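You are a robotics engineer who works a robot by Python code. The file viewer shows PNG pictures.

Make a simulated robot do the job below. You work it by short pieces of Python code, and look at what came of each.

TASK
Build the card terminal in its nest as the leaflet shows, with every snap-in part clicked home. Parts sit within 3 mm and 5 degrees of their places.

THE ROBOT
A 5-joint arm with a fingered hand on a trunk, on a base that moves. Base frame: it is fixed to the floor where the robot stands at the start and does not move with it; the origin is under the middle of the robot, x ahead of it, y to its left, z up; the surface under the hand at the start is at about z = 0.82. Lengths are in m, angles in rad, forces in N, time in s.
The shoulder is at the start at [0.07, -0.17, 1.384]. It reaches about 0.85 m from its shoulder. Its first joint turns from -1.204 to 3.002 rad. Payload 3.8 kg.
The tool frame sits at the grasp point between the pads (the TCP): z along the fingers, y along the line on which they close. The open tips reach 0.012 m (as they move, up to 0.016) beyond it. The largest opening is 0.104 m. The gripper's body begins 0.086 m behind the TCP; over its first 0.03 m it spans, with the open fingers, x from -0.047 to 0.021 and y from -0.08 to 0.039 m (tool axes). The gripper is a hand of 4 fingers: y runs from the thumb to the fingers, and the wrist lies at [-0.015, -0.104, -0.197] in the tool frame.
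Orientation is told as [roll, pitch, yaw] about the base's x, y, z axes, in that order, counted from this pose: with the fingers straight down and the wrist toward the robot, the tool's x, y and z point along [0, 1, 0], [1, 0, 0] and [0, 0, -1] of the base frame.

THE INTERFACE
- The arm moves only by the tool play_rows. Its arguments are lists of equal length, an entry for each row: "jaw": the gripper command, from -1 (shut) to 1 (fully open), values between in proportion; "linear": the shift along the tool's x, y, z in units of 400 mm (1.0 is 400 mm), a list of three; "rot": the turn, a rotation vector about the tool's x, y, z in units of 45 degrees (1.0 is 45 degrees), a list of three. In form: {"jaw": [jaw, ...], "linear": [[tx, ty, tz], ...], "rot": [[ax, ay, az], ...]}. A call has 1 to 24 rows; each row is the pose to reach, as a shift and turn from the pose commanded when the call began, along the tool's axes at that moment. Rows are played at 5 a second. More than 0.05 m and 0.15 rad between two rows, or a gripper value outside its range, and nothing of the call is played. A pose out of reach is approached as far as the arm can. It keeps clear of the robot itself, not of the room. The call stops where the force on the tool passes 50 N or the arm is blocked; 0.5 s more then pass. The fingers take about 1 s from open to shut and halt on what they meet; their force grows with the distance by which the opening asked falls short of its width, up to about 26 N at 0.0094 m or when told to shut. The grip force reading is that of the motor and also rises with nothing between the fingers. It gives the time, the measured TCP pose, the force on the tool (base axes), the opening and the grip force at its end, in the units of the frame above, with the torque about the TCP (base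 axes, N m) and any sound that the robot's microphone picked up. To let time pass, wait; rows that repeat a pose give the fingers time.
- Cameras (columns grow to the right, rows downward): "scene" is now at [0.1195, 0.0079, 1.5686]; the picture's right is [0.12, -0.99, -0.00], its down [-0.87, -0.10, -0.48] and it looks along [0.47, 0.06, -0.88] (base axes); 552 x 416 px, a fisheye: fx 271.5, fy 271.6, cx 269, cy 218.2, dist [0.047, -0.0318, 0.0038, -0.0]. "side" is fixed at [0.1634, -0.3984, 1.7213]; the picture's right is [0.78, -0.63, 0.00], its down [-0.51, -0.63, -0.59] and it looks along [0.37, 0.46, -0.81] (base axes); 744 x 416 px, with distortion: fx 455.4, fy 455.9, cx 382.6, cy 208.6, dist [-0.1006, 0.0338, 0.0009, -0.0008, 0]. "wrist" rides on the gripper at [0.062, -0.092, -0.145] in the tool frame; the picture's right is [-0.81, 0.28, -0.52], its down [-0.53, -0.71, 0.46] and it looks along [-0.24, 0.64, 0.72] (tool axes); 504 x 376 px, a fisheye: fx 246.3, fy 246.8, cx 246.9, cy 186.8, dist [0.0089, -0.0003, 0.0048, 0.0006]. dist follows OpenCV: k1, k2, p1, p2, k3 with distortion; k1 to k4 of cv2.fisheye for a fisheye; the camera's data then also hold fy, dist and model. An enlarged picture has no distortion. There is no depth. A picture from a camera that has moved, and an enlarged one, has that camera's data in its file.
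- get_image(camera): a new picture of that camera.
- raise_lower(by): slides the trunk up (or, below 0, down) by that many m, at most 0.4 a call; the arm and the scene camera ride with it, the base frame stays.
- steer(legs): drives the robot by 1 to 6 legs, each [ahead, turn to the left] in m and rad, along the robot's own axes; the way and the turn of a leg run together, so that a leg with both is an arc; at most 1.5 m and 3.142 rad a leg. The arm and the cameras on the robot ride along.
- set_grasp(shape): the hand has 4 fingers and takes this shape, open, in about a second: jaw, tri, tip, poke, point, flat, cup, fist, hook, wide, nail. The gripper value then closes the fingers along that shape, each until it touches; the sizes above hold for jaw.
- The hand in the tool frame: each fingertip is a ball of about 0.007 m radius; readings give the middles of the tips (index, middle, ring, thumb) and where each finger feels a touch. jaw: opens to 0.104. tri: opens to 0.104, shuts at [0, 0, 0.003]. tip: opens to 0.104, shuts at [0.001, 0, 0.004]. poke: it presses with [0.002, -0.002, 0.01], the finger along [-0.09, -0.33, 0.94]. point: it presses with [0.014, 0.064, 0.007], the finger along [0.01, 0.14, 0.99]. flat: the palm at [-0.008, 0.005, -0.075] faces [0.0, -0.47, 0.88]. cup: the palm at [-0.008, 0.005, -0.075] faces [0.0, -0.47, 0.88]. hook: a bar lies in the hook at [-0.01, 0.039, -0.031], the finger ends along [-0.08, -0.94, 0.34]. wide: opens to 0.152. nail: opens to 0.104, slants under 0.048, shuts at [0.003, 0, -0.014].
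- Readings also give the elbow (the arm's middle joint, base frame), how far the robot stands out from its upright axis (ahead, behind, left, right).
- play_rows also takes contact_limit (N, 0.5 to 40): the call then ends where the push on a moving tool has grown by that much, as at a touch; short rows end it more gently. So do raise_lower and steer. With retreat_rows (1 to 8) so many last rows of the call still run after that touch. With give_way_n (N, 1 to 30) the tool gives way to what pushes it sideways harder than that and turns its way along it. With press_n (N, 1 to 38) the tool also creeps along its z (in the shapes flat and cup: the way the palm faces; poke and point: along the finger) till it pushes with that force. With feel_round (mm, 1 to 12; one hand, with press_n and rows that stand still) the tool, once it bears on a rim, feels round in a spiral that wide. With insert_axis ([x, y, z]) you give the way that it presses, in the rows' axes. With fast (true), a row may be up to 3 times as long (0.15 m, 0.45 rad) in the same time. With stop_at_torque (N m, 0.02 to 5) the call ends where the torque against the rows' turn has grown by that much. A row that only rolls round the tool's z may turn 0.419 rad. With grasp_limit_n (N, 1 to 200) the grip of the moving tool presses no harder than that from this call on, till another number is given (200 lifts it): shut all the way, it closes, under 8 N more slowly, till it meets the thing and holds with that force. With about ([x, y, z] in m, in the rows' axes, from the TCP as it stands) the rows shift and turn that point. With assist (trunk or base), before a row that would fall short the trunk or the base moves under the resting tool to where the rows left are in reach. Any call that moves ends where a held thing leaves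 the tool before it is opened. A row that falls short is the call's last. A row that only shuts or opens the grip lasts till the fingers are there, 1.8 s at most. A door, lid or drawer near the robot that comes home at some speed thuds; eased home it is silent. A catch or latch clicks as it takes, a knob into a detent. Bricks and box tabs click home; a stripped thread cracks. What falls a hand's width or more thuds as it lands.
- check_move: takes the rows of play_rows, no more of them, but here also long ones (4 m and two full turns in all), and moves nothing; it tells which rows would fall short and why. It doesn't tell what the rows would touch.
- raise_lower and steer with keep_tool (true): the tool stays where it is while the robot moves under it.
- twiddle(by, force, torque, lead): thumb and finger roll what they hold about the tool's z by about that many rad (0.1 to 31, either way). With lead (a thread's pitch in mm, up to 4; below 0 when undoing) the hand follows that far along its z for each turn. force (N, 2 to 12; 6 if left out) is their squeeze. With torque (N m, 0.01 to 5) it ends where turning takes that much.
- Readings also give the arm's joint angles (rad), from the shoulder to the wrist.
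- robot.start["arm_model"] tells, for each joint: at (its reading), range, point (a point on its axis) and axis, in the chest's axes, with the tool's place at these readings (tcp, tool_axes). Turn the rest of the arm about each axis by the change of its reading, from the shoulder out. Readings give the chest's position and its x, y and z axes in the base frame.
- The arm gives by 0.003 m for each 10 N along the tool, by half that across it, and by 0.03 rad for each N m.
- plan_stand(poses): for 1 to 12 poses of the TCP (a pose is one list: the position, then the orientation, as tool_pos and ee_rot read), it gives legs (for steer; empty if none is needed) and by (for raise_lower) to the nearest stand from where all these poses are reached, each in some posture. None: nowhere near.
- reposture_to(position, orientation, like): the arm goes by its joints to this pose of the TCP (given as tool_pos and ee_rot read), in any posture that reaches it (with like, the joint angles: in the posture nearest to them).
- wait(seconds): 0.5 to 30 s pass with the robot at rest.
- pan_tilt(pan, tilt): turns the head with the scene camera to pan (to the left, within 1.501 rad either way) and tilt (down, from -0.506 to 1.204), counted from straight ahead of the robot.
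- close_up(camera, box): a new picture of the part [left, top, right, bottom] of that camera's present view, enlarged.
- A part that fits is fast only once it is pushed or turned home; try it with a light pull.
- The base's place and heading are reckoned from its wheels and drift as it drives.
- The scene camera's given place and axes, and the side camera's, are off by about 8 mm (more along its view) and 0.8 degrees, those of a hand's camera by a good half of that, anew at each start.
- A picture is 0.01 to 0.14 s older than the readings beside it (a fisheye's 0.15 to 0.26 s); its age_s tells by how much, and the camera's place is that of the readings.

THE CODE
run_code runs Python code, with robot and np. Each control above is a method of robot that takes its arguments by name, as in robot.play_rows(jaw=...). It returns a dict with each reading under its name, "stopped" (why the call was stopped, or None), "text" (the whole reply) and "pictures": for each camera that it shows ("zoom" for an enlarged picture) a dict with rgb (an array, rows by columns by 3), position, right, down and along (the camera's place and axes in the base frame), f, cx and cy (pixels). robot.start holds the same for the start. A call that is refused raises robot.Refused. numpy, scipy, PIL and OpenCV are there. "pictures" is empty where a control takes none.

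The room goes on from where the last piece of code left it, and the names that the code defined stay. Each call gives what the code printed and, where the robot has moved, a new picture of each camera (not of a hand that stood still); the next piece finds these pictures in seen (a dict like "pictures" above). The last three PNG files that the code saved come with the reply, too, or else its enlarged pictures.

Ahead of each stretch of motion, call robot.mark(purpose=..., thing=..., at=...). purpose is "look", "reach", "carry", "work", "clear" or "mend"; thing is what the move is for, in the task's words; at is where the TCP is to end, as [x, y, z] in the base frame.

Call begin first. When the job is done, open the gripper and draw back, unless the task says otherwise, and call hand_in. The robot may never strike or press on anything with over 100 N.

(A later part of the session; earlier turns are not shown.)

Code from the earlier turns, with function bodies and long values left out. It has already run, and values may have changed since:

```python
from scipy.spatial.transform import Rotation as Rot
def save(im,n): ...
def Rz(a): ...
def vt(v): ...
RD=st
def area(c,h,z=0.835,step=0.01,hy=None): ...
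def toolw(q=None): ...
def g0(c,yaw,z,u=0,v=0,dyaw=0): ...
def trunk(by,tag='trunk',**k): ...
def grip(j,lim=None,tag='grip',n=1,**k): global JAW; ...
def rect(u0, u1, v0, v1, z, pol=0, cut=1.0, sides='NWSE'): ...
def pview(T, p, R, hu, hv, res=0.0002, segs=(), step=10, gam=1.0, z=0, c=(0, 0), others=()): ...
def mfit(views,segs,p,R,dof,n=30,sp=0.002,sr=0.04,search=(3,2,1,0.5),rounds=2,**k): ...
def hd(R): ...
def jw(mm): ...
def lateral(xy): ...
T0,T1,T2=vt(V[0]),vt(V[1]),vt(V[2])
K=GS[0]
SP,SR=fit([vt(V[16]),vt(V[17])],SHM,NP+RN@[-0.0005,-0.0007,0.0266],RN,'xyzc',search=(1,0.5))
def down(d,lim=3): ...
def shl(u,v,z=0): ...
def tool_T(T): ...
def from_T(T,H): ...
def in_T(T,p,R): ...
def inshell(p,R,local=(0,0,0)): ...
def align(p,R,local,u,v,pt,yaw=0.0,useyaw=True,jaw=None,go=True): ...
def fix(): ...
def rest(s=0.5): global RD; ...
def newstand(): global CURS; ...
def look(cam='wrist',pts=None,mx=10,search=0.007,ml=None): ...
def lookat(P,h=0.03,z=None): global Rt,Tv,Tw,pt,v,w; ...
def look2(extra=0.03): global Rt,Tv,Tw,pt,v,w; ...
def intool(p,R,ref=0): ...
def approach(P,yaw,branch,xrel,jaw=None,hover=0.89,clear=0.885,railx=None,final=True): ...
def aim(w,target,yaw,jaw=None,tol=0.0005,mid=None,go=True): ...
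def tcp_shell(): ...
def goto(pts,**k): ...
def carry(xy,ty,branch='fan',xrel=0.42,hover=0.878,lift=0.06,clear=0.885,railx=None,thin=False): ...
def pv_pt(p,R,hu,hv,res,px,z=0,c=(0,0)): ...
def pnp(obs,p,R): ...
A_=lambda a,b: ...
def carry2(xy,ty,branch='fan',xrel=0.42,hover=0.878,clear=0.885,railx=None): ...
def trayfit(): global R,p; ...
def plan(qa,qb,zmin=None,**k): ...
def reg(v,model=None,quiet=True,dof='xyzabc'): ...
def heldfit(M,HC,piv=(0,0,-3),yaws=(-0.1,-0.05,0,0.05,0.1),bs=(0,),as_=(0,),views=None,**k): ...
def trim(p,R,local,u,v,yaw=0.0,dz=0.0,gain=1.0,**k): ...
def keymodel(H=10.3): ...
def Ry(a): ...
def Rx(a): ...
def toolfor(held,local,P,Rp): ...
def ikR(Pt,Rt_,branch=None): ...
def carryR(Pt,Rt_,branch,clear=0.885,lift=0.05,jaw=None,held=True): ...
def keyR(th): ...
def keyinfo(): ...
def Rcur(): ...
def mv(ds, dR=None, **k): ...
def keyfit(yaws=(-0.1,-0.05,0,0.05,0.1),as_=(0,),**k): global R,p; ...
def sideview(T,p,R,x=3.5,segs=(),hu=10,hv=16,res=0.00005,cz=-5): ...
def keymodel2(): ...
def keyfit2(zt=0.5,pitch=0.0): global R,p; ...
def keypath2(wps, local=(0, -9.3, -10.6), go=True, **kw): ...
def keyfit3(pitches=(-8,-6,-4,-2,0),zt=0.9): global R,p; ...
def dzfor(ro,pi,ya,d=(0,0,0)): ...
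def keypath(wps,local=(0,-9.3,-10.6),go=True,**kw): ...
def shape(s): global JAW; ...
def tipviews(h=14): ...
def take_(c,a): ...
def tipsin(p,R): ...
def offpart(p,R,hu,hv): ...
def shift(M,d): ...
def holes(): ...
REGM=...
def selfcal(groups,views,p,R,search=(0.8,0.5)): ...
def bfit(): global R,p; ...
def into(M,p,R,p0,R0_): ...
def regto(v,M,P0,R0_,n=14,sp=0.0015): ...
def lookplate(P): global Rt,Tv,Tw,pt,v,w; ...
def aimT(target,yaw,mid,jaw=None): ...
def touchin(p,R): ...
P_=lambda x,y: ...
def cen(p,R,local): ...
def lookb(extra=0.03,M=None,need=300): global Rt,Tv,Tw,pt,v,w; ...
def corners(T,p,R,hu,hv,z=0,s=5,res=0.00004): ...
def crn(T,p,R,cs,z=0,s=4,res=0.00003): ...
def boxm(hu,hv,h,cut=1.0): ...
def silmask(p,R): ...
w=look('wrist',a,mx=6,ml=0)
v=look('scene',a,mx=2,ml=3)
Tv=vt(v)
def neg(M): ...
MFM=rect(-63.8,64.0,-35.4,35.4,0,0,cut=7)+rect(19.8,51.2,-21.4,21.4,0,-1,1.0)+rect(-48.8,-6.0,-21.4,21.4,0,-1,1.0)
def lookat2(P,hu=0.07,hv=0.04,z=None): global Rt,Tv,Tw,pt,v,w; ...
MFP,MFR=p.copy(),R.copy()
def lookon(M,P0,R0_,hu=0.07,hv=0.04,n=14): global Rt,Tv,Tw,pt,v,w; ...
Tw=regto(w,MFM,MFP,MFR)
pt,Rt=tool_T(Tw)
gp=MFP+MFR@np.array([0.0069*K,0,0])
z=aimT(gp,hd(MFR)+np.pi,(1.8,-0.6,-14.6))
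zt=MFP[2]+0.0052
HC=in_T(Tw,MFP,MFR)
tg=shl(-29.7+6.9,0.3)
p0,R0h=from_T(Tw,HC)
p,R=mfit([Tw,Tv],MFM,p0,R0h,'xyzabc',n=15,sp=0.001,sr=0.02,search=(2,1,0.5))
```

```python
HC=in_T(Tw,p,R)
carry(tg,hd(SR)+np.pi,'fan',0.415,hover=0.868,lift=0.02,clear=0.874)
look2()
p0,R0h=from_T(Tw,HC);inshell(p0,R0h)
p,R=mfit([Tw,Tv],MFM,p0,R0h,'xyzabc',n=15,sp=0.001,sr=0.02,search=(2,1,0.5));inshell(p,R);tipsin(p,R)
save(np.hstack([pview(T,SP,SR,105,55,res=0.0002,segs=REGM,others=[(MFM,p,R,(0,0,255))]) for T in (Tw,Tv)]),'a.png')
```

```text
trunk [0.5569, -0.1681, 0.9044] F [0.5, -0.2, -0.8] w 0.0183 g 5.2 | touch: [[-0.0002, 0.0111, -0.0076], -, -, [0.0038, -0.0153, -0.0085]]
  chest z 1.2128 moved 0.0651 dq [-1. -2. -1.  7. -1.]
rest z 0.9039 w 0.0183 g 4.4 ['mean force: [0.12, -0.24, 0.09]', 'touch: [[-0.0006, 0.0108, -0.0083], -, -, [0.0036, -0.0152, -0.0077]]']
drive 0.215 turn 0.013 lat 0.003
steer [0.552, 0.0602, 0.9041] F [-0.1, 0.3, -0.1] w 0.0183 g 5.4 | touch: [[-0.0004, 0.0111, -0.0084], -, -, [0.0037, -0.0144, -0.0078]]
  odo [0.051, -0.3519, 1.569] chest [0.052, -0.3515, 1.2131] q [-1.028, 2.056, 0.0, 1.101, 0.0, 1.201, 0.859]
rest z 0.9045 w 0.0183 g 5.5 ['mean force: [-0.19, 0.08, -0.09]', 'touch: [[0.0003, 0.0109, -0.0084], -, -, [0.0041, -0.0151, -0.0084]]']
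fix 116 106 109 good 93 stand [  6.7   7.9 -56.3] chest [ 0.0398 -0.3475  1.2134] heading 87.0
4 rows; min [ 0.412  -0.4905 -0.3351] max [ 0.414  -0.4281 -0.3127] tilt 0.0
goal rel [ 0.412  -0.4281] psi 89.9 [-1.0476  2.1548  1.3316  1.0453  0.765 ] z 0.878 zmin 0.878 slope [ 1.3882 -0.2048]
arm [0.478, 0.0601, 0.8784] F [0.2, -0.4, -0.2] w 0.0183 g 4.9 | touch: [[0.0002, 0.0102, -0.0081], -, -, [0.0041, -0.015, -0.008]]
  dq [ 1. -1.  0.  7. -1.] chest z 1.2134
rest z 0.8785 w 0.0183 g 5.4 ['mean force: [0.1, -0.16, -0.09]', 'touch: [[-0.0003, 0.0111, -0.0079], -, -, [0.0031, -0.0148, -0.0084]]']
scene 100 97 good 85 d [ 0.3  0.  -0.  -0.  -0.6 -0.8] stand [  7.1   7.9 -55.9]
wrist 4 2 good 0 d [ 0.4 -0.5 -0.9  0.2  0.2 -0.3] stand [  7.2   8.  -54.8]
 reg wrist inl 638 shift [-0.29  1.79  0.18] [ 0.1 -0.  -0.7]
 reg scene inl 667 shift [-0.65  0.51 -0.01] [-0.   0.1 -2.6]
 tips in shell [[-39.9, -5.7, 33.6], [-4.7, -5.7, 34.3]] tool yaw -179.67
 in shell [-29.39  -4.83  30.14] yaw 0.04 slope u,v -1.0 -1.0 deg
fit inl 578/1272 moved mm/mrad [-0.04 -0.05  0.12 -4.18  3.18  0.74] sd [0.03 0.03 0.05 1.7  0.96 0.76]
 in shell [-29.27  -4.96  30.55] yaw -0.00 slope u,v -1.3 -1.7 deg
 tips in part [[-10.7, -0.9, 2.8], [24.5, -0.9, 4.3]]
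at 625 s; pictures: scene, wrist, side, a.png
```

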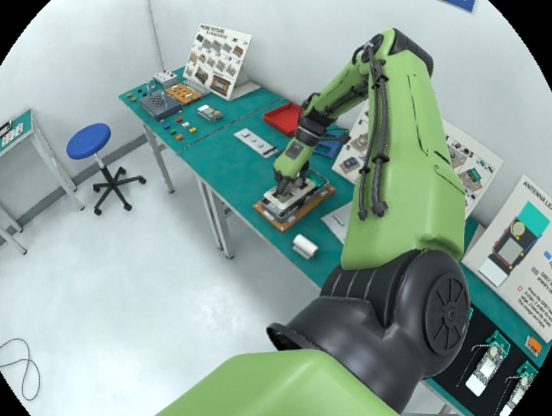

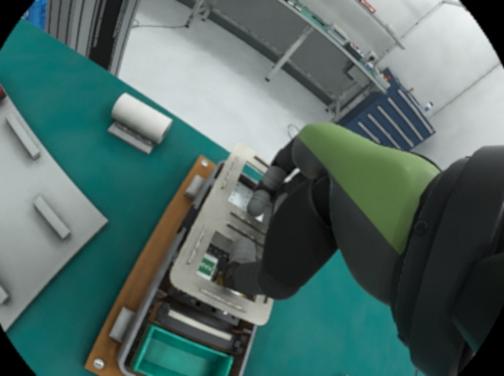

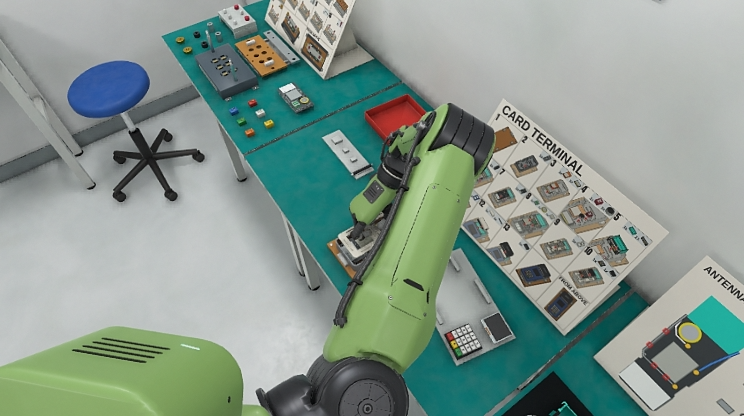

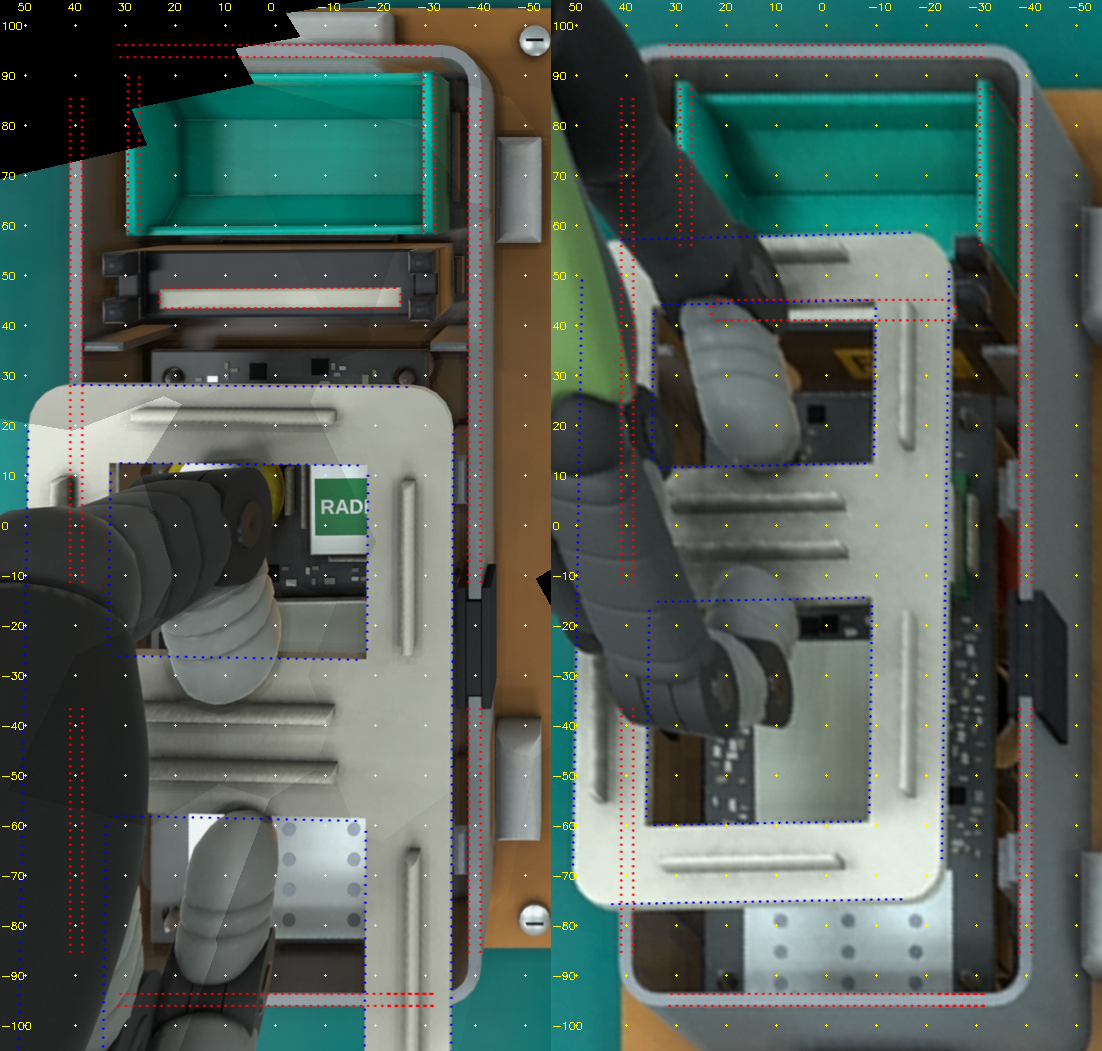

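```python
HC=in_T(Tw,p,R)
h=align(p,R,(0,0,0),-29.55,0.0,pt,yaw=0)
r=down((h-5.5)/1000,2.5);rest();look2()
p0,R0h=from_T(Tw,HC);inshell(p0,R0h)
p,R=mfit([Tw,Tv],MFM,p0,R0h,'xyzabc',n=15,sp=0.0006,sr=0.015,search=(1.5,1,0.5));inshell(p,R);tipsin(p,R)
save(np.hstack([pview(T,SP,SR,80,50,res=0.00016,segs=REGM,c=(-22,0),others=[(MFM,p,R,(0,0,255))]) for T in (Tw,Tv)]),'a.png')
```

```text
nudge [-0.    4.97] yaw 0.00 dz 6.93
nudge [0.478, 0.0642, 0.8858] F [0.4, 0.2, 0.2] w 0.0183 g 4.5 | touch: [[-0.0008, 0.0105, -0.008], -, -, [0.0041, -0.0151, -0.0086]]
  dq [1. 0. 2. 5. 0.]
 height in shell now 37.42
trunk [0.4773, 0.0645, 0.8536] F [0.4, 0.2, 0.3] w 0.0183 g 4.9 | touch: [[0.0, 0.011, -0.008], -, -, [0.0043, -0.0155, -0.0075]]
  chest z 1.1847 moved -0.0287 dq [-2.  0.  5. -2. -3.]
rest z 0.8534 w 0.0183 g 4.9 ['mean force: [-0.09, 0.07, -0.09]', 'touch: [[-0.0005, 0.011, -0.0077], -, -, [0.003, -0.0148, -0.0082]]']
scene 103 104 good 90 d [ 0.4  0.5 -0.4 -0.  -0.7 -1. ] stand [  6.6   8.4 -56.5]
wrist 2 2 good 2 d [ 0.8 -0.4 -0.8  0.4 -0.3 -0.7] stand [  6.3   8.3 -55.3]
 reg wrist inl 597 shift [-0.36  0.87  0.27] [ 0.   0.  -1.4]
 reg scene inl 682 shift [-0.95  0.33 -0.01] [-0.   0.1 -2.5]
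 tips in shell [[-40.9, -1.4, 8.7], [-5.6, -1.4, 9.6]] tool yaw -179.69
 in shell [-30.17  -0.65   5.71] yaw -0.02 slope u,v -1.0 -1.6 deg
fit inl 608/1272 moved mm/mrad [ 0.   -0.01 -0.    0.51 -0.05 -0.15] sd [0.03 0.03 0.05 1.66 0.85 0.75]
 in shell [-30.11  -0.72   5.97] yaw -0.03 slope u,v -1.1 -1.9 deg
 tips in part [[-10.8, -0.8, 2.5], [24.4, -0.8, 4.1]]
at 629 s; pictures: scene, wrist, side, a.png
```

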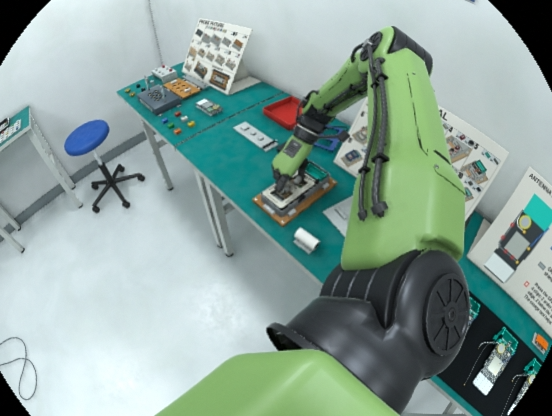

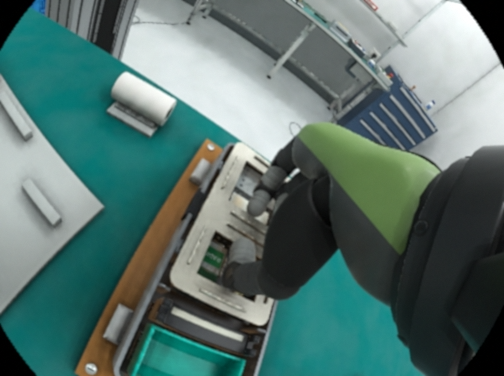

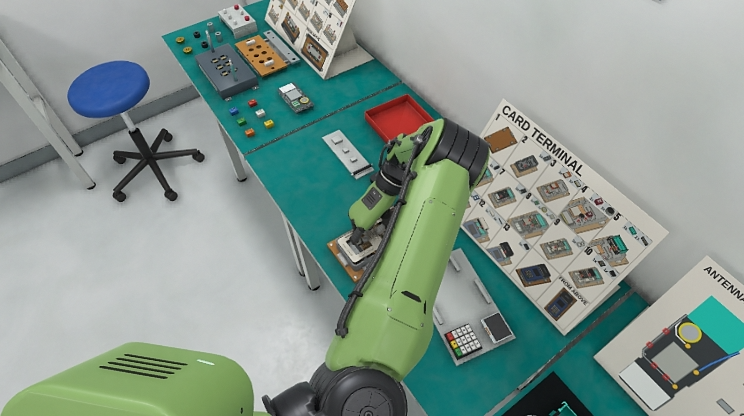

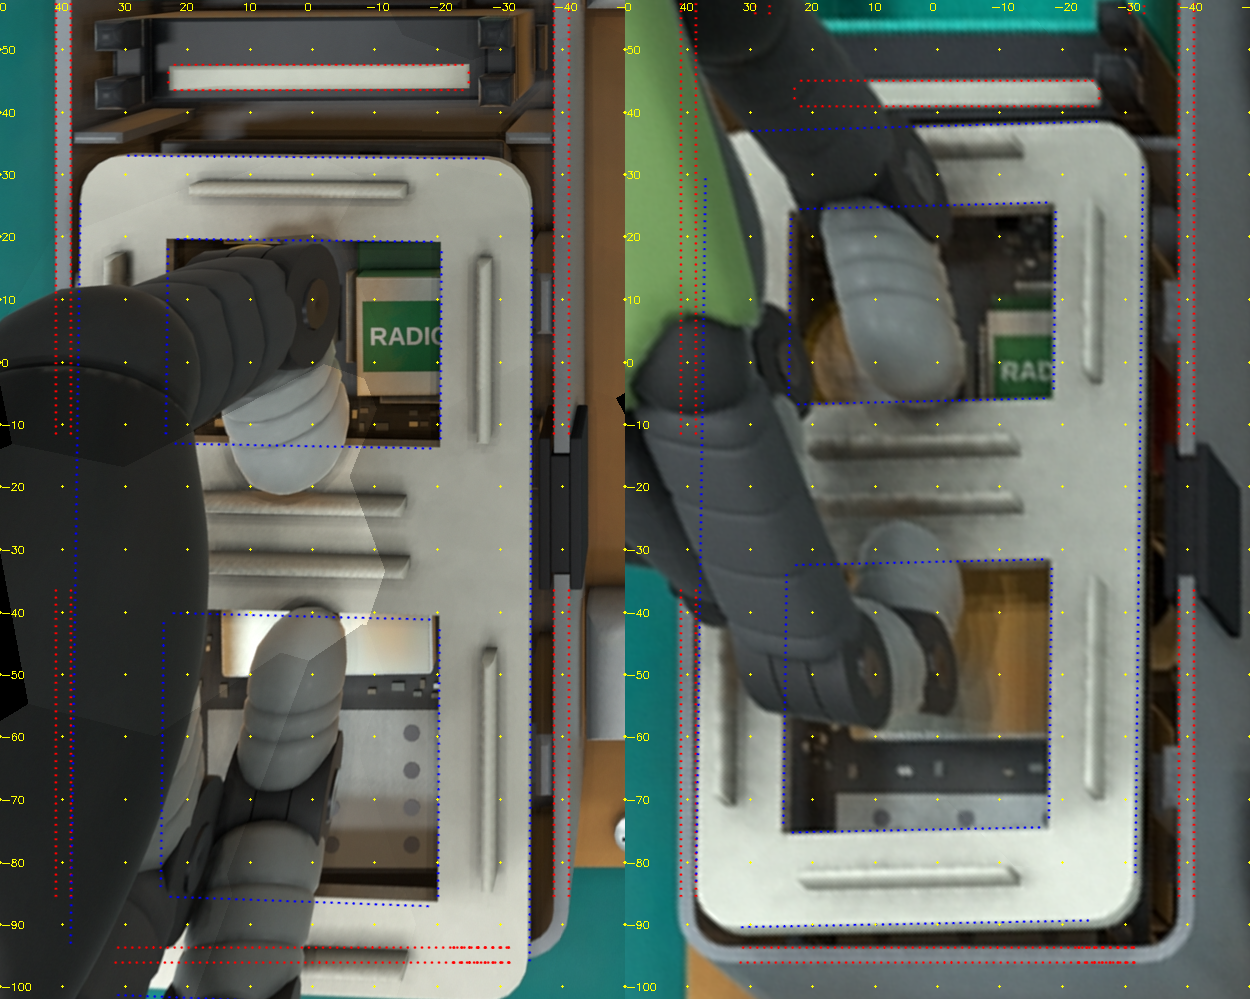

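```python
HC=in_T(Tw,p,R)
mv([(0.5,0.7,-1.0)])
r=down(0.008,3);rest();look2()
p0,R0h=from_T(Tw,HC);inshell(p0,R0h)
p,R=mfit([Tw,Tv],MFM,p0,R0h,'xyzabc',n=20,sp=0.0006,sr=0.02,search=(1.5,1,0.5));inshell(p,R);tipsin(p,R)
save(np.hstack([pview(T,SP,SR,80,50,res=0.00016,segs=REGM,c=(-22,0),others=[(MFM,p,R,(0,0,255))]) for T in (Tw,Tv)]),'a.png')
```

```text
tilt max 0.3 1 rows
path [0.4785, 0.0645, 0.8544] F [0.7, 0.4, -0.6] w 0.0183 g 5.6 | touch: [[0.0, 0.0111, -0.008], -, -, [0.0037, -0.0145, -0.0077]]
  dq [-2. -4.  1.  5. -2.] chest z 1.1847
trunk [0.4776, 0.0647, 0.8458] F [-0.7, -2.4, 0.2] w 0.0183 g 4.9 | touch: [[0.0003, 0.0118, -0.0076], -, -, [0.0037, -0.0142, -0.0084]] | heard: snap | stopped: contact
  chest z 1.1727 moved -0.0120 dq [ 3. -2. -5. 19.  1.]
rest z 0.8458 w 0.0183 g 5.4 ['mean force: [0.12, -2.35, 1.3]', 'touch: [[0.0001, 0.0111, -0.0085], -, -, [0.0042, -0.0142, -0.008]]']
scene 106 108 good 99 d [ 0.5 -0.1  0.1 -0.  -0.9 -1.2] stand [  6.9   7.7 -56. ]
wrist 4 3 good 2 d [-0.3  0.4  0.3  0.1  0.4  1. ] stand [  6.4   8.2 -55.6]
 reg wrist inl 412 shift [ 0.23  0.74 -1.59] [-0.  -0.  -0.2]
 reg scene inl 712 shift [-0.73  0.7   0.01] [ 0.   0.1 -3.3]
 tips in shell [[-40.1, 1.9, 2.6], [-4.8, 2.6, 3.1]] tool yaw -179.76
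 in shell [-29.4    2.55  -0.16] yaw -0.10 slope u,v -1.3 -1.8 deg
fit inl 521/1272 moved mm/mrad [ 0.   -0.    0.    0.29 -0.03 -0.1 ] sd [0.03 0.03 0.04 2.06 0.82 0.85]
 in shell [-29.62   2.5   -0.67] yaw -0.12 slope u,v -0.2 0.2 deg
 tips in part [[-10.5, -0.7, 3.3], [24.8, 0.2, 3.8]]
at 632 s; pictures: scene, wrist, side, a.png
```

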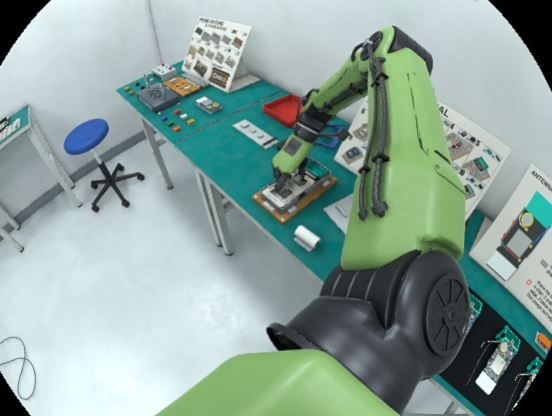

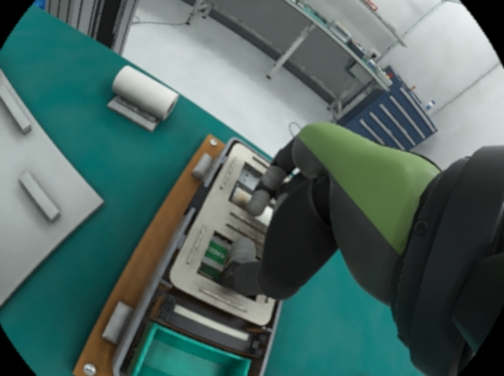

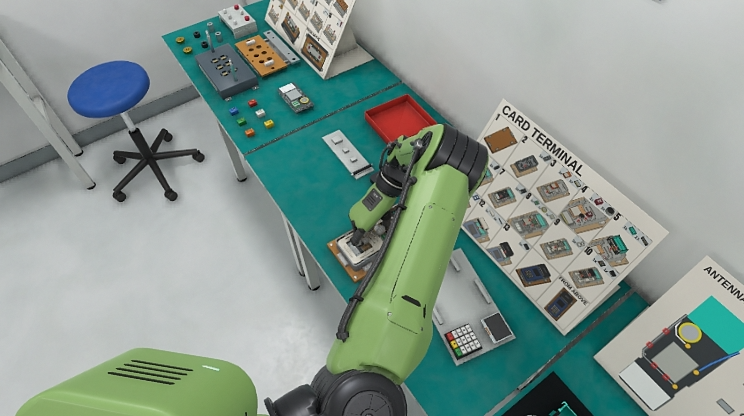

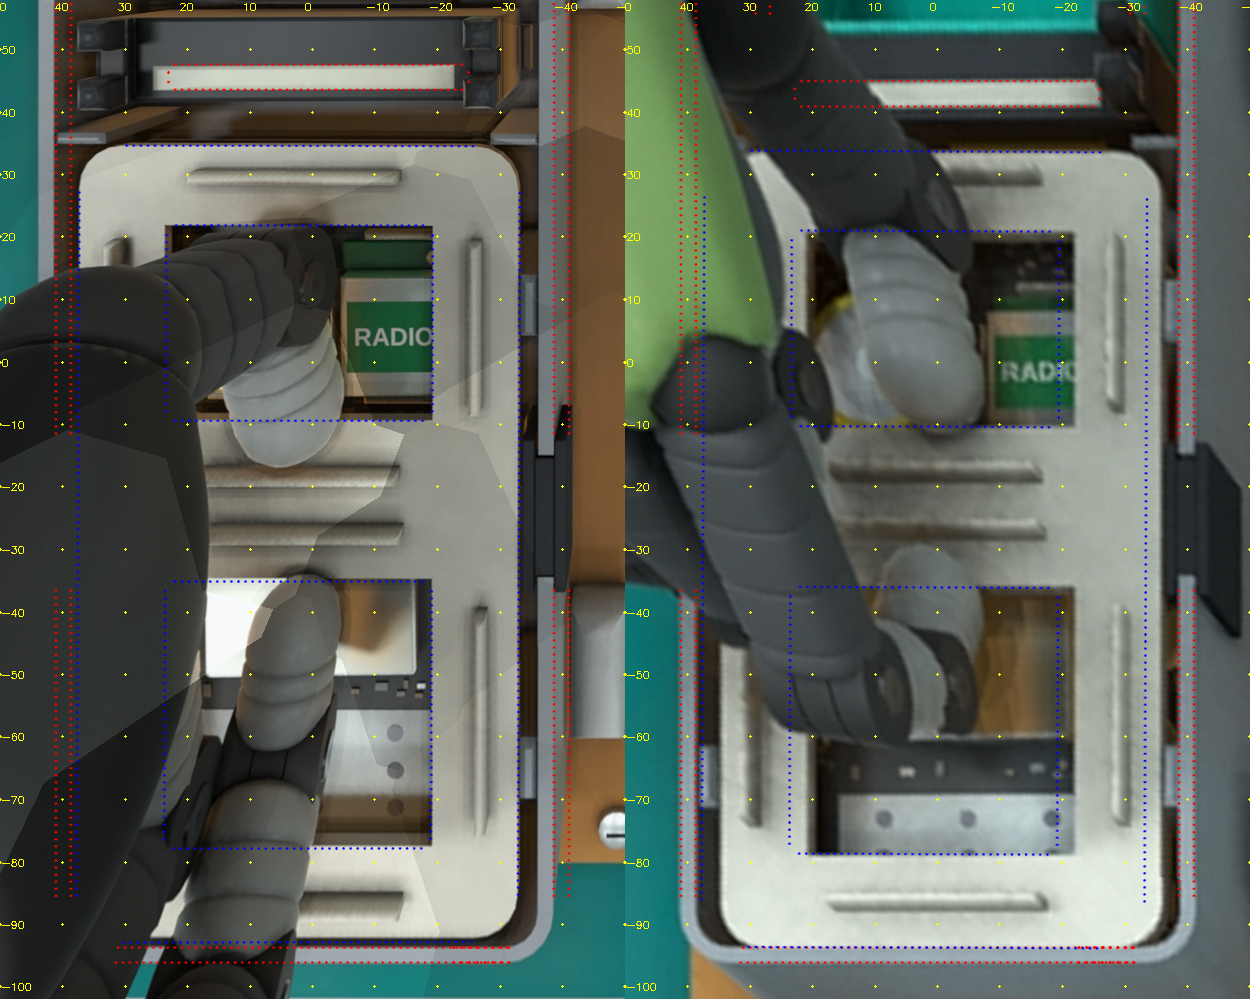

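```python
KPP,y_=g0((0.484,-0.25),-14,0.837,1.1,-1.9,-1);KPR=Rz(y_);DPP,y2=g0((0.555,-0.274),-14,0.8405,2,-0.6,-1);DPR=Rz(y2);print(KPP,DPP,np.degrees([y_,y2]))
s_=look('side',np.vstack([area(KPP,0.04,z=0.837),area(DPP,0.04,z=0.837)]),mx=6);Ts=vt(s_)
A=np.hstack([pview(T,KPP,KPR,38,38,res=0.00014) for T in (Ts,T0)]);B=np.hstack([pview(T,DPP,DPR,38,38,res=0.00014) for T in (Ts,T0)])
save(np.vstack([A,B]),'a.png');print([(T[0]['position']-KPP)@KPR for T in (Ts,T0)],[(T[0]['position']-DPP)@DPR for T in (Ts,T0)])
```

```text
[ 0.4888 -0.2551  0.8355] [ 0.5616 -0.2781  0.8391] [-14.8786 -14.8786]
[array([-0.278 , -0.2202,  0.8854]), array([-0.4199,  0.1471,  0.7433])] [array([-0.3543, -0.2167,  0.8817]), array([-0.4962,  0.1506,  0.7396])]
at 632 s; pictures: a.png
```

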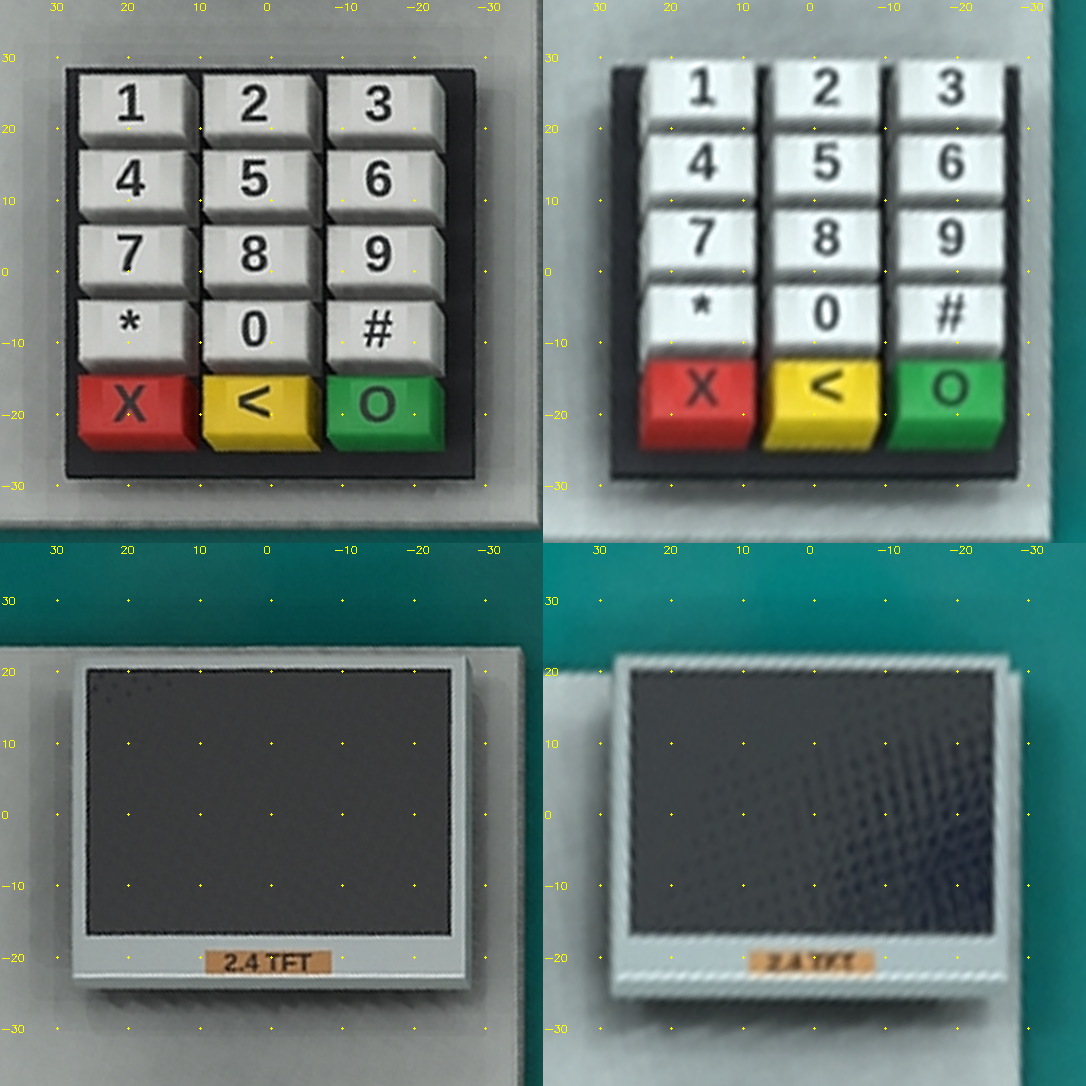

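```python
robot.mark(purpose='clear',thing='mid frame',at=[float(x) for x in toolw()[0]+[0,0,0.03]])
grip(jw(32))
KPP=KPP+KPR@np.array([-0.0003,0.0001,0]);KPM=rect(-28.5,28.5,-28.5,28.5,0,-1,1.0)
def keym(z=8.8):
    M=[]
    for i in range(5):
        for j in range(3):
            u0=(i-2)*10.55;v0=(j-1)*17.3;M+=rect(u0-4.0,u0+4.0,v0-7.2,v0+7.2,z,0,0.8)
    return M
robot.mark(purpose='reach',thing='keypad',at=[float(x) for x in KPP])
print(lateral(KPP))
trunk(0.025)
approach(KPP,hd(KPR)+np.pi,'fan',0.41,jaw=jw(47.4),hover=0.858,clear=0.87)
print(np.round(np.array(RD['fingertips'])[[0,3]]*1000,1))
lookat2(KPP,0.04,0.04)
save(np.hstack([pview(T,KPP,KPR,40,40,res=0.00014,segs=KPM+keym()) for T in (Tw,Tv)]),'a.png')
```

```text
grip [0.4777, 0.0652, 0.8456] F [0.0, -0.5, -0.2] w 0.0319 g 0.0 | mean force: [-0.05, -0.9, 0.23]
  tips [[1.6, 23.0, -13.4], [-8.3, -4.2, -47.4], [-25.0, -6.6, -56.1], [1.8, -23.9, -14.8]]
-0.444446501330318
trunk [0.4774, 0.065, 0.8711] F [0.0, 0.4, -1.1] w 0.0324 g 0.0 
  chest z 1.2004 moved 0.0285 dq [-3.  0.  4. -9. -1.]
trunk [0.4784, 0.0648, 0.889] F [0.3, 0.2, 1.1] w 0.0324 g 0.1 
  chest z 1.2179 moved 0.0175 dq [-2.  0.  6. -9.  0.]
drive -0.288 turn -0.012 lat 0.003
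steer [0.4816, -0.2366, 0.8897] F [-0.1, 0.1, 0.4] w 0.0324 g 0.0 
  odo [0.0541, -0.649, 1.565] chest [0.0507, -0.6495, 1.2178] q [-1.037, 2.164, 0.0, 1.323, 0.0, 1.065, 0.778]
rest z 0.8912 w 0.0324 g 0.0 ['mean force: [0.19, 0.07, -0.17]']
fix 159 144 155 good 147 stand [  9.4  17.2 -57.6] chest [ 0.0236 -0.6342  1.2192] heading 86.3
4 rows; min [ 0.4088 -0.4393 -0.3434] max [ 0.4164 -0.4301 -0.3289] tilt 0.0
goal rel [ 0.4088 -0.4393] psi 78.9 [-1.0137  2.072   1.3592  0.9505  0.8795] z 0.876 zmin 0.876 slope [ 1.2734 -0.2652]
arm [0.4933, -0.2427, 0.8748] F [-0.7, 0.2, -0.3] w 0.0478 g 0.0 
  dq [ 2.  1.  2. -1.  2.] chest z 1.2192
rest z 0.8748 w 0.0481 g 0.0 ['mean force: [0.13, -0.08, 0.19]']
[[  0.7  30.9 -14.5]
 [  0.7 -31.4 -14.4]]
scene 158 160 good 156 d [ 1.7  0.8 -0.6  0.   0.1  0.2] stand [  8.5  17.1 -57.5]
wrist 12 14 good 10 d [ 0.7 -2.   1.6  0.4  0.3 -1. ] stand [  9.4  17.2 -57.8]
at 640 s; pictures: scene, wrist, side, a.png
```

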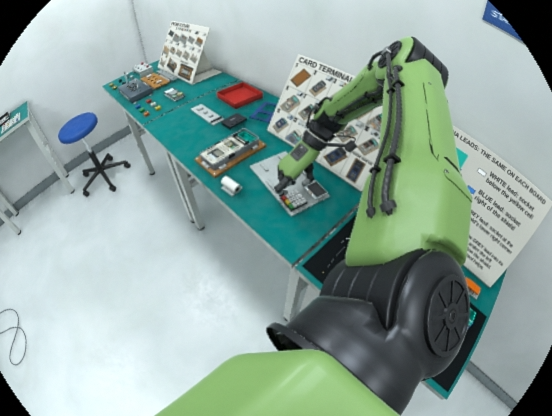

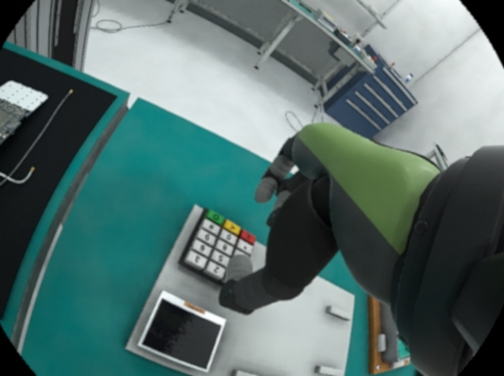

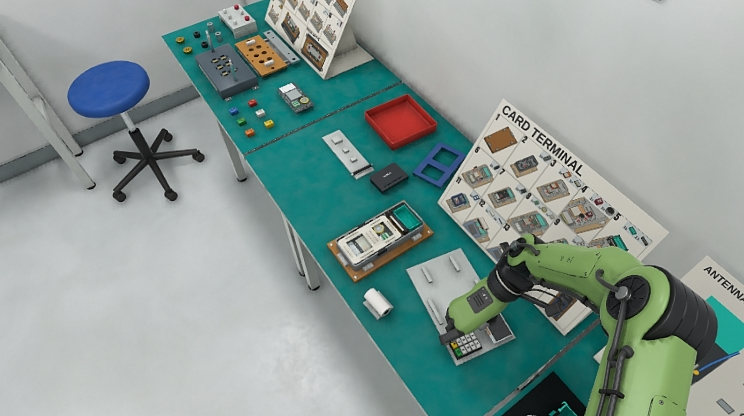

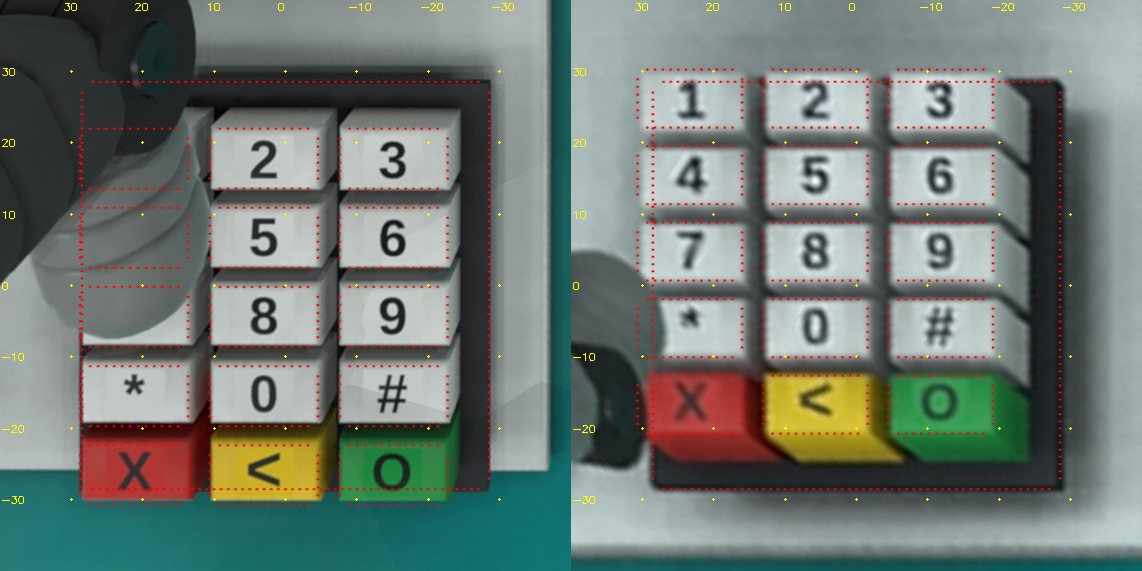

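```python
def keym(z=8.0,pu=10.5,hu=4.0,pv=17.3,hv=7.2):
    M=[]
    for i in range(5):
        for j in range(3):
            u0=(i-2)*pu;v0=(j-1)*pv;M+=rect(u0-hu,u0+hu,v0-hv,v0+hv,z,1 if i>0 else 0,0.8)
    return M
p,R=mfit([Tw,Tv],KPM,KPP,KPR,'xyzc',n=8,sp=0.0005,sr=0.01,search=(1,0.5));print(p-KPP,np.degrees(hd(R)));KPP,KPR=p,R
for pu,hu in [(10.5,4.0),(10.45,3.9),(10.5,3.8),(10.4,4.0)]:
    q=mfit([Tw,Tv],keym(8.0,pu,hu),KPP,KPR,'xyz',n=4,sp=0.0004,search=(0.8,0.5),rounds=1);print(pu,hu,(q[0]-KPP)@KPR)
save(np.hstack([pview(T,KPP,KPR,32,32,res=0.0001,z=8.0,segs=KPM+keym(),step=5) for T in (Tw,Tv)]),'a.png')
```

```text
fit inl 219/440 moved mm/mrad [-0.    0.    0.    0.    0.    0.02] sd [0.04 0.04 0.08 1.69]
[-0.     -0.0001 -0.0007] -14.990384461502307
fit inl 731/1080 moved mm/mrad [-0.   -0.01  0.01  0.    0.    0.  ] sd [0.03 0.04 0.05]
10.5 4.0 [0.0001 0.0002 0.0009]
fit inl 756/1080 moved mm/mrad [ 0. -0.  0.  0.  0.  0.] sd [0.02 0.04 0.04]
10.45 3.9 [0.0003 0.0003 0.0006]
fit inl 652/1080 moved mm/mrad [ 0.07 -0.05  0.1   0.    0.    0.  ] sd [0.03 0.04 0.05]
10.5 3.8 [-0.      0.0001  0.001 ]
fit inl 805/1080 moved mm/mrad [ 0. -0.  0.  0.  0.  0.] sd [0.02 0.04 0.03]
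10.4 4.0 [0.     0.0001 0.001 ]
at 640 s; pictures: a.png
```

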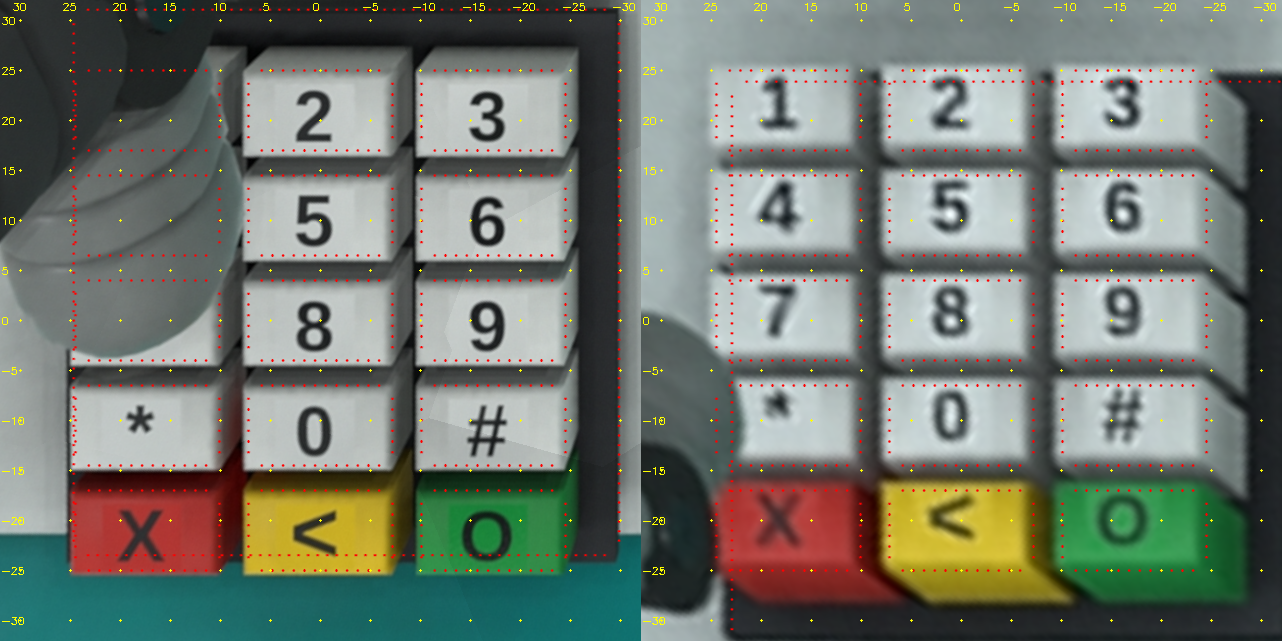

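```python
KPM2=keym(9.0,10.4,4.0)+rect(-28.5,28.5,-28.5,28.5,0.2,-1,1.0)
Tw=regto(w,KPM2,KPP,KPR,n=8,sp=0.0008);pt,Rt=tool_T(Tw);tipsin(KPP,KPR)
z=aimT(KPP,hd(KPR)+np.pi,(0.9,-0.25,-14.45));zt=KPP[2]+0.009+0.0046
r=down(z-zt,2.5);rest();lookon(KPM2,KPP,KPR,0.035,0.035);tipsin(KPP,KPR)
save(np.hstack([pview(T,KPP,KPR,42,36,res=0.00014,segs=KPM2,z=9) for T in (Tw,Tv)]),'a.png')
```

```text
regto wrist inl 430 shift [ 0.11 -0.02  0.18] [-0. -0.  0.]
 tips in part [[-32.5, -1.4, 54.3], [29.3, -1.2, 54.2]]
nudge [1.92 1.08] yaw -0.14 dz 1.89
nudge [0.4945, -0.2404, 0.8752] F [-0.2, 0.3, 0.0] w 0.0481 g 0.1 
  dq [-0.  3.  2. -2. -2.]
trunk [0.4958, -0.2417, 0.8331] F [-0.2, -0.4, -0.4] w 0.0486 g 0.0 | touch: [[0.0017, 0.0265, -0.0104], -, -, -]
  chest z 1.1752 moved -0.0440 dq [-0.  3. -0.  4. -2.]
rest z 0.8333 w 0.0486 g 0.1 ['mean force: [0.31, -0.05, 0.28]']
scene 150 158 good 152 d [ 1.1  0.3 -0.2 -0.  -0.6 -0.9] stand [  8.8  17.  -57.7]
wrist 6 8 good 6 d [ 0.1 -0.3 -0.5  0.3  0.3 -1. ] stand [  9.6  17.  -57.7]
 regto wrist inl 408 shift [0.19 0.16 0.28] [ 0.  -0.1  0.3]
 regto scene inl 451 shift [-1.09 -1.48  2.06] [ 0.1  0.  -1.5]
 tips in part [[-30.5, 0.2, 13.8], [31.3, 0.5, 13.6]]
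at 645 s; pictures: scene, wrist, side, a.png
```

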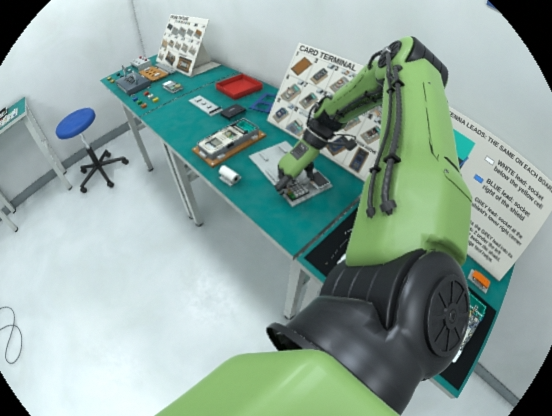

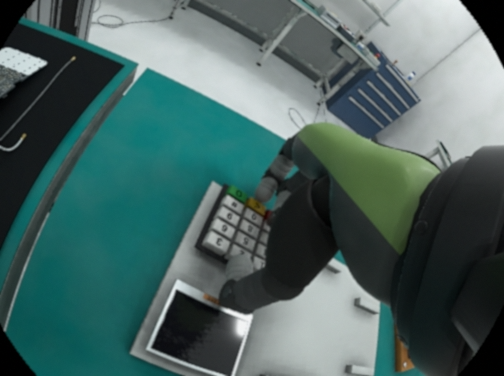

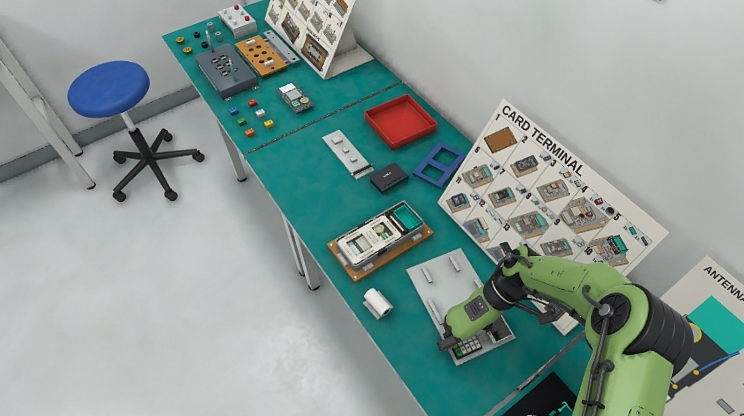

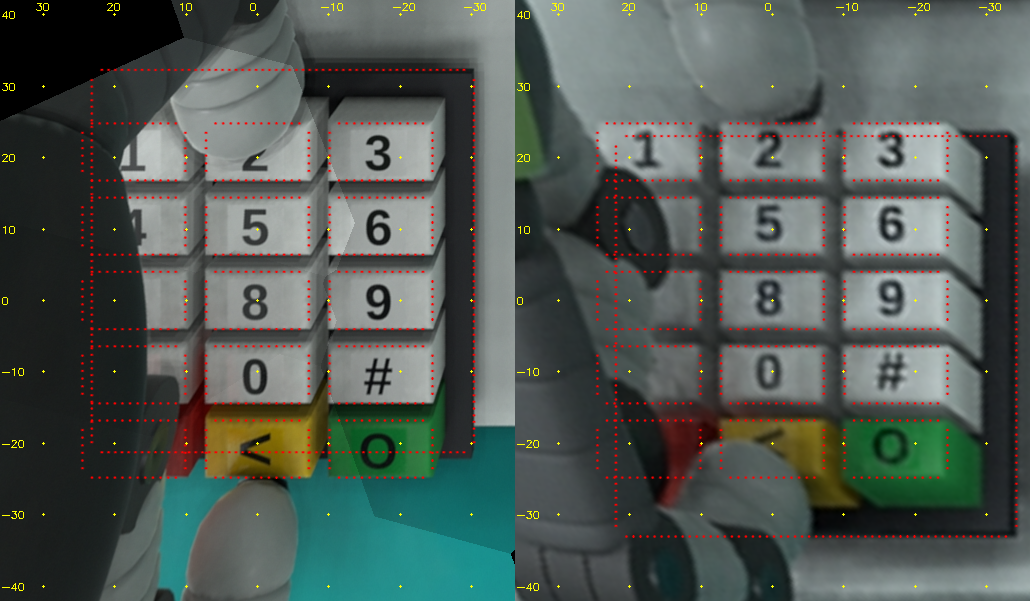

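```python
grip(-1,8);rest();lookon(KPM2,KPP,KPR,0.035,0.035);tipsin(KPP,KPR);touchin(KPP,KPR)
HC=in_T(Tw,KPP,KPR);offpart(KPP,KPR,0.04,0.04)
tg=shl(-29.6-26.9,0.0)
robot.mark(purpose='carry',thing='keypad',at=[float(tg[0]),float(tg[1]),float(SP[2]+0.0)])
r=trunk(0.014);r=rest();print(np.round(np.array(RD['fingertips'])[[0,3]]*1000,1))
lookat2(KPP+[0,0,0.016],0.035,0.035);p0,R0h=from_T(Tw,HC)
p,R=mfit([Tw,Tv],KPM2,p0,R0h,'xyzabc',n=8,sp=0.0006,sr=0.02,search=(1.5,1,0.5));print(p-KPP,np.degrees(Rot.from_matrix(R).as_euler('ZYX')));tipsin(p,R)
save(np.hstack([pview(T,p,R,42,36,res=0.00014,segs=KPM2,z=9) for T in (Tw,Tv)]),'a.png')
```

```text
grip [0.4942, -0.2425, 0.8336] F [0.5, 0.2, 1.8] w 0.0444 g 6.0 | mean force: [0.28, 0.06, 1.48] | touch: [[-0.0017, 0.026, -0.0075], -, -, [-0.0005, -0.0249, -0.0078]]
  tips [[1.4, 29.7, -13.7], [-8.4, -2.6, -48.9], [-24.9, -7.1, -57.2], [1.2, -30.0, -13.6]]
rest z 0.8336 w 0.0447 g 7.9 ['mean force: [0.64, 0.19, 1.96]', 'touch: [[-0.0039, 0.0268, -0.0074], -, -, [-0.0007, -0.0236, -0.0068]]']
scene 155 157 good 153 d [ 1.2  0.4 -0.3 -0.  -0.5 -0.7] stand [  8.7  17.  -57.3]
wrist 6 9 good 7 d [ 1.3 -0.9  2.   0.3  0.4 -0.8] stand [  9.9  17.2 -58.1]
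 regto wrist inl 398 shift [0.07 0.21 0.18] [-0.1 -0.  -1.8]
 regto scene inl 469 shift [-0.22 -0.15  0.33] [ 0.  -0.  -1.5]
 tips in part [[-28.9, -0.4, 13.3], [29.5, -0.7, 14.1]]
 touches in part [[-26.1, 4.9, 7.1], None, None, [23.9, 2.0, 6.3]]
trunk [0.4958, -0.2409, 0.8464] F [0.1, -0.3, -0.7] w 0.0447 g 8.1 | touch: [[-0.0031, 0.0273, -0.008], -, -, [-0.001, -0.0234, -0.0065]]
  chest z 1.1871 moved 0.0117 dq [ 1.  3. -2.  7. -0.]
rest z 0.8468 w 0.0447 g 7.8 ['mean force: [0.0, 0.08, -0.1]', 'touch: [[-0.0025, 0.027, -0.0085], -, -, [-0.0011, -0.0243, -0.0075]]']
[[  1.8  31.  -14.3]
 [  2.1 -29.2 -14.6]]
scene 160 166 good 155 d [ 1.3  0.6 -0.4 -0.  -0.5 -0.7] stand [  8.4  17.  -57.8]
wrist 4 5 good 4 d [-0.3  0.5  1.   0.9 -0.3 -0.6] stand [  8.7  17.5 -58.4]
fit inl 645/1520 moved mm/mrad [-0.   -0.   -0.   -0.    0.1   0.01] sd [0.03 0.05 0.04 2.53 2.22 1.42]
[-0.001   0.0008  0.0128] [-15.8483  -0.1961   1.6539]
 tips in part [[-29.4, -1.3, 14.5], [30.3, -0.5, 14.4]]
at 647 s; pictures: scene, wrist, side, a.png
```

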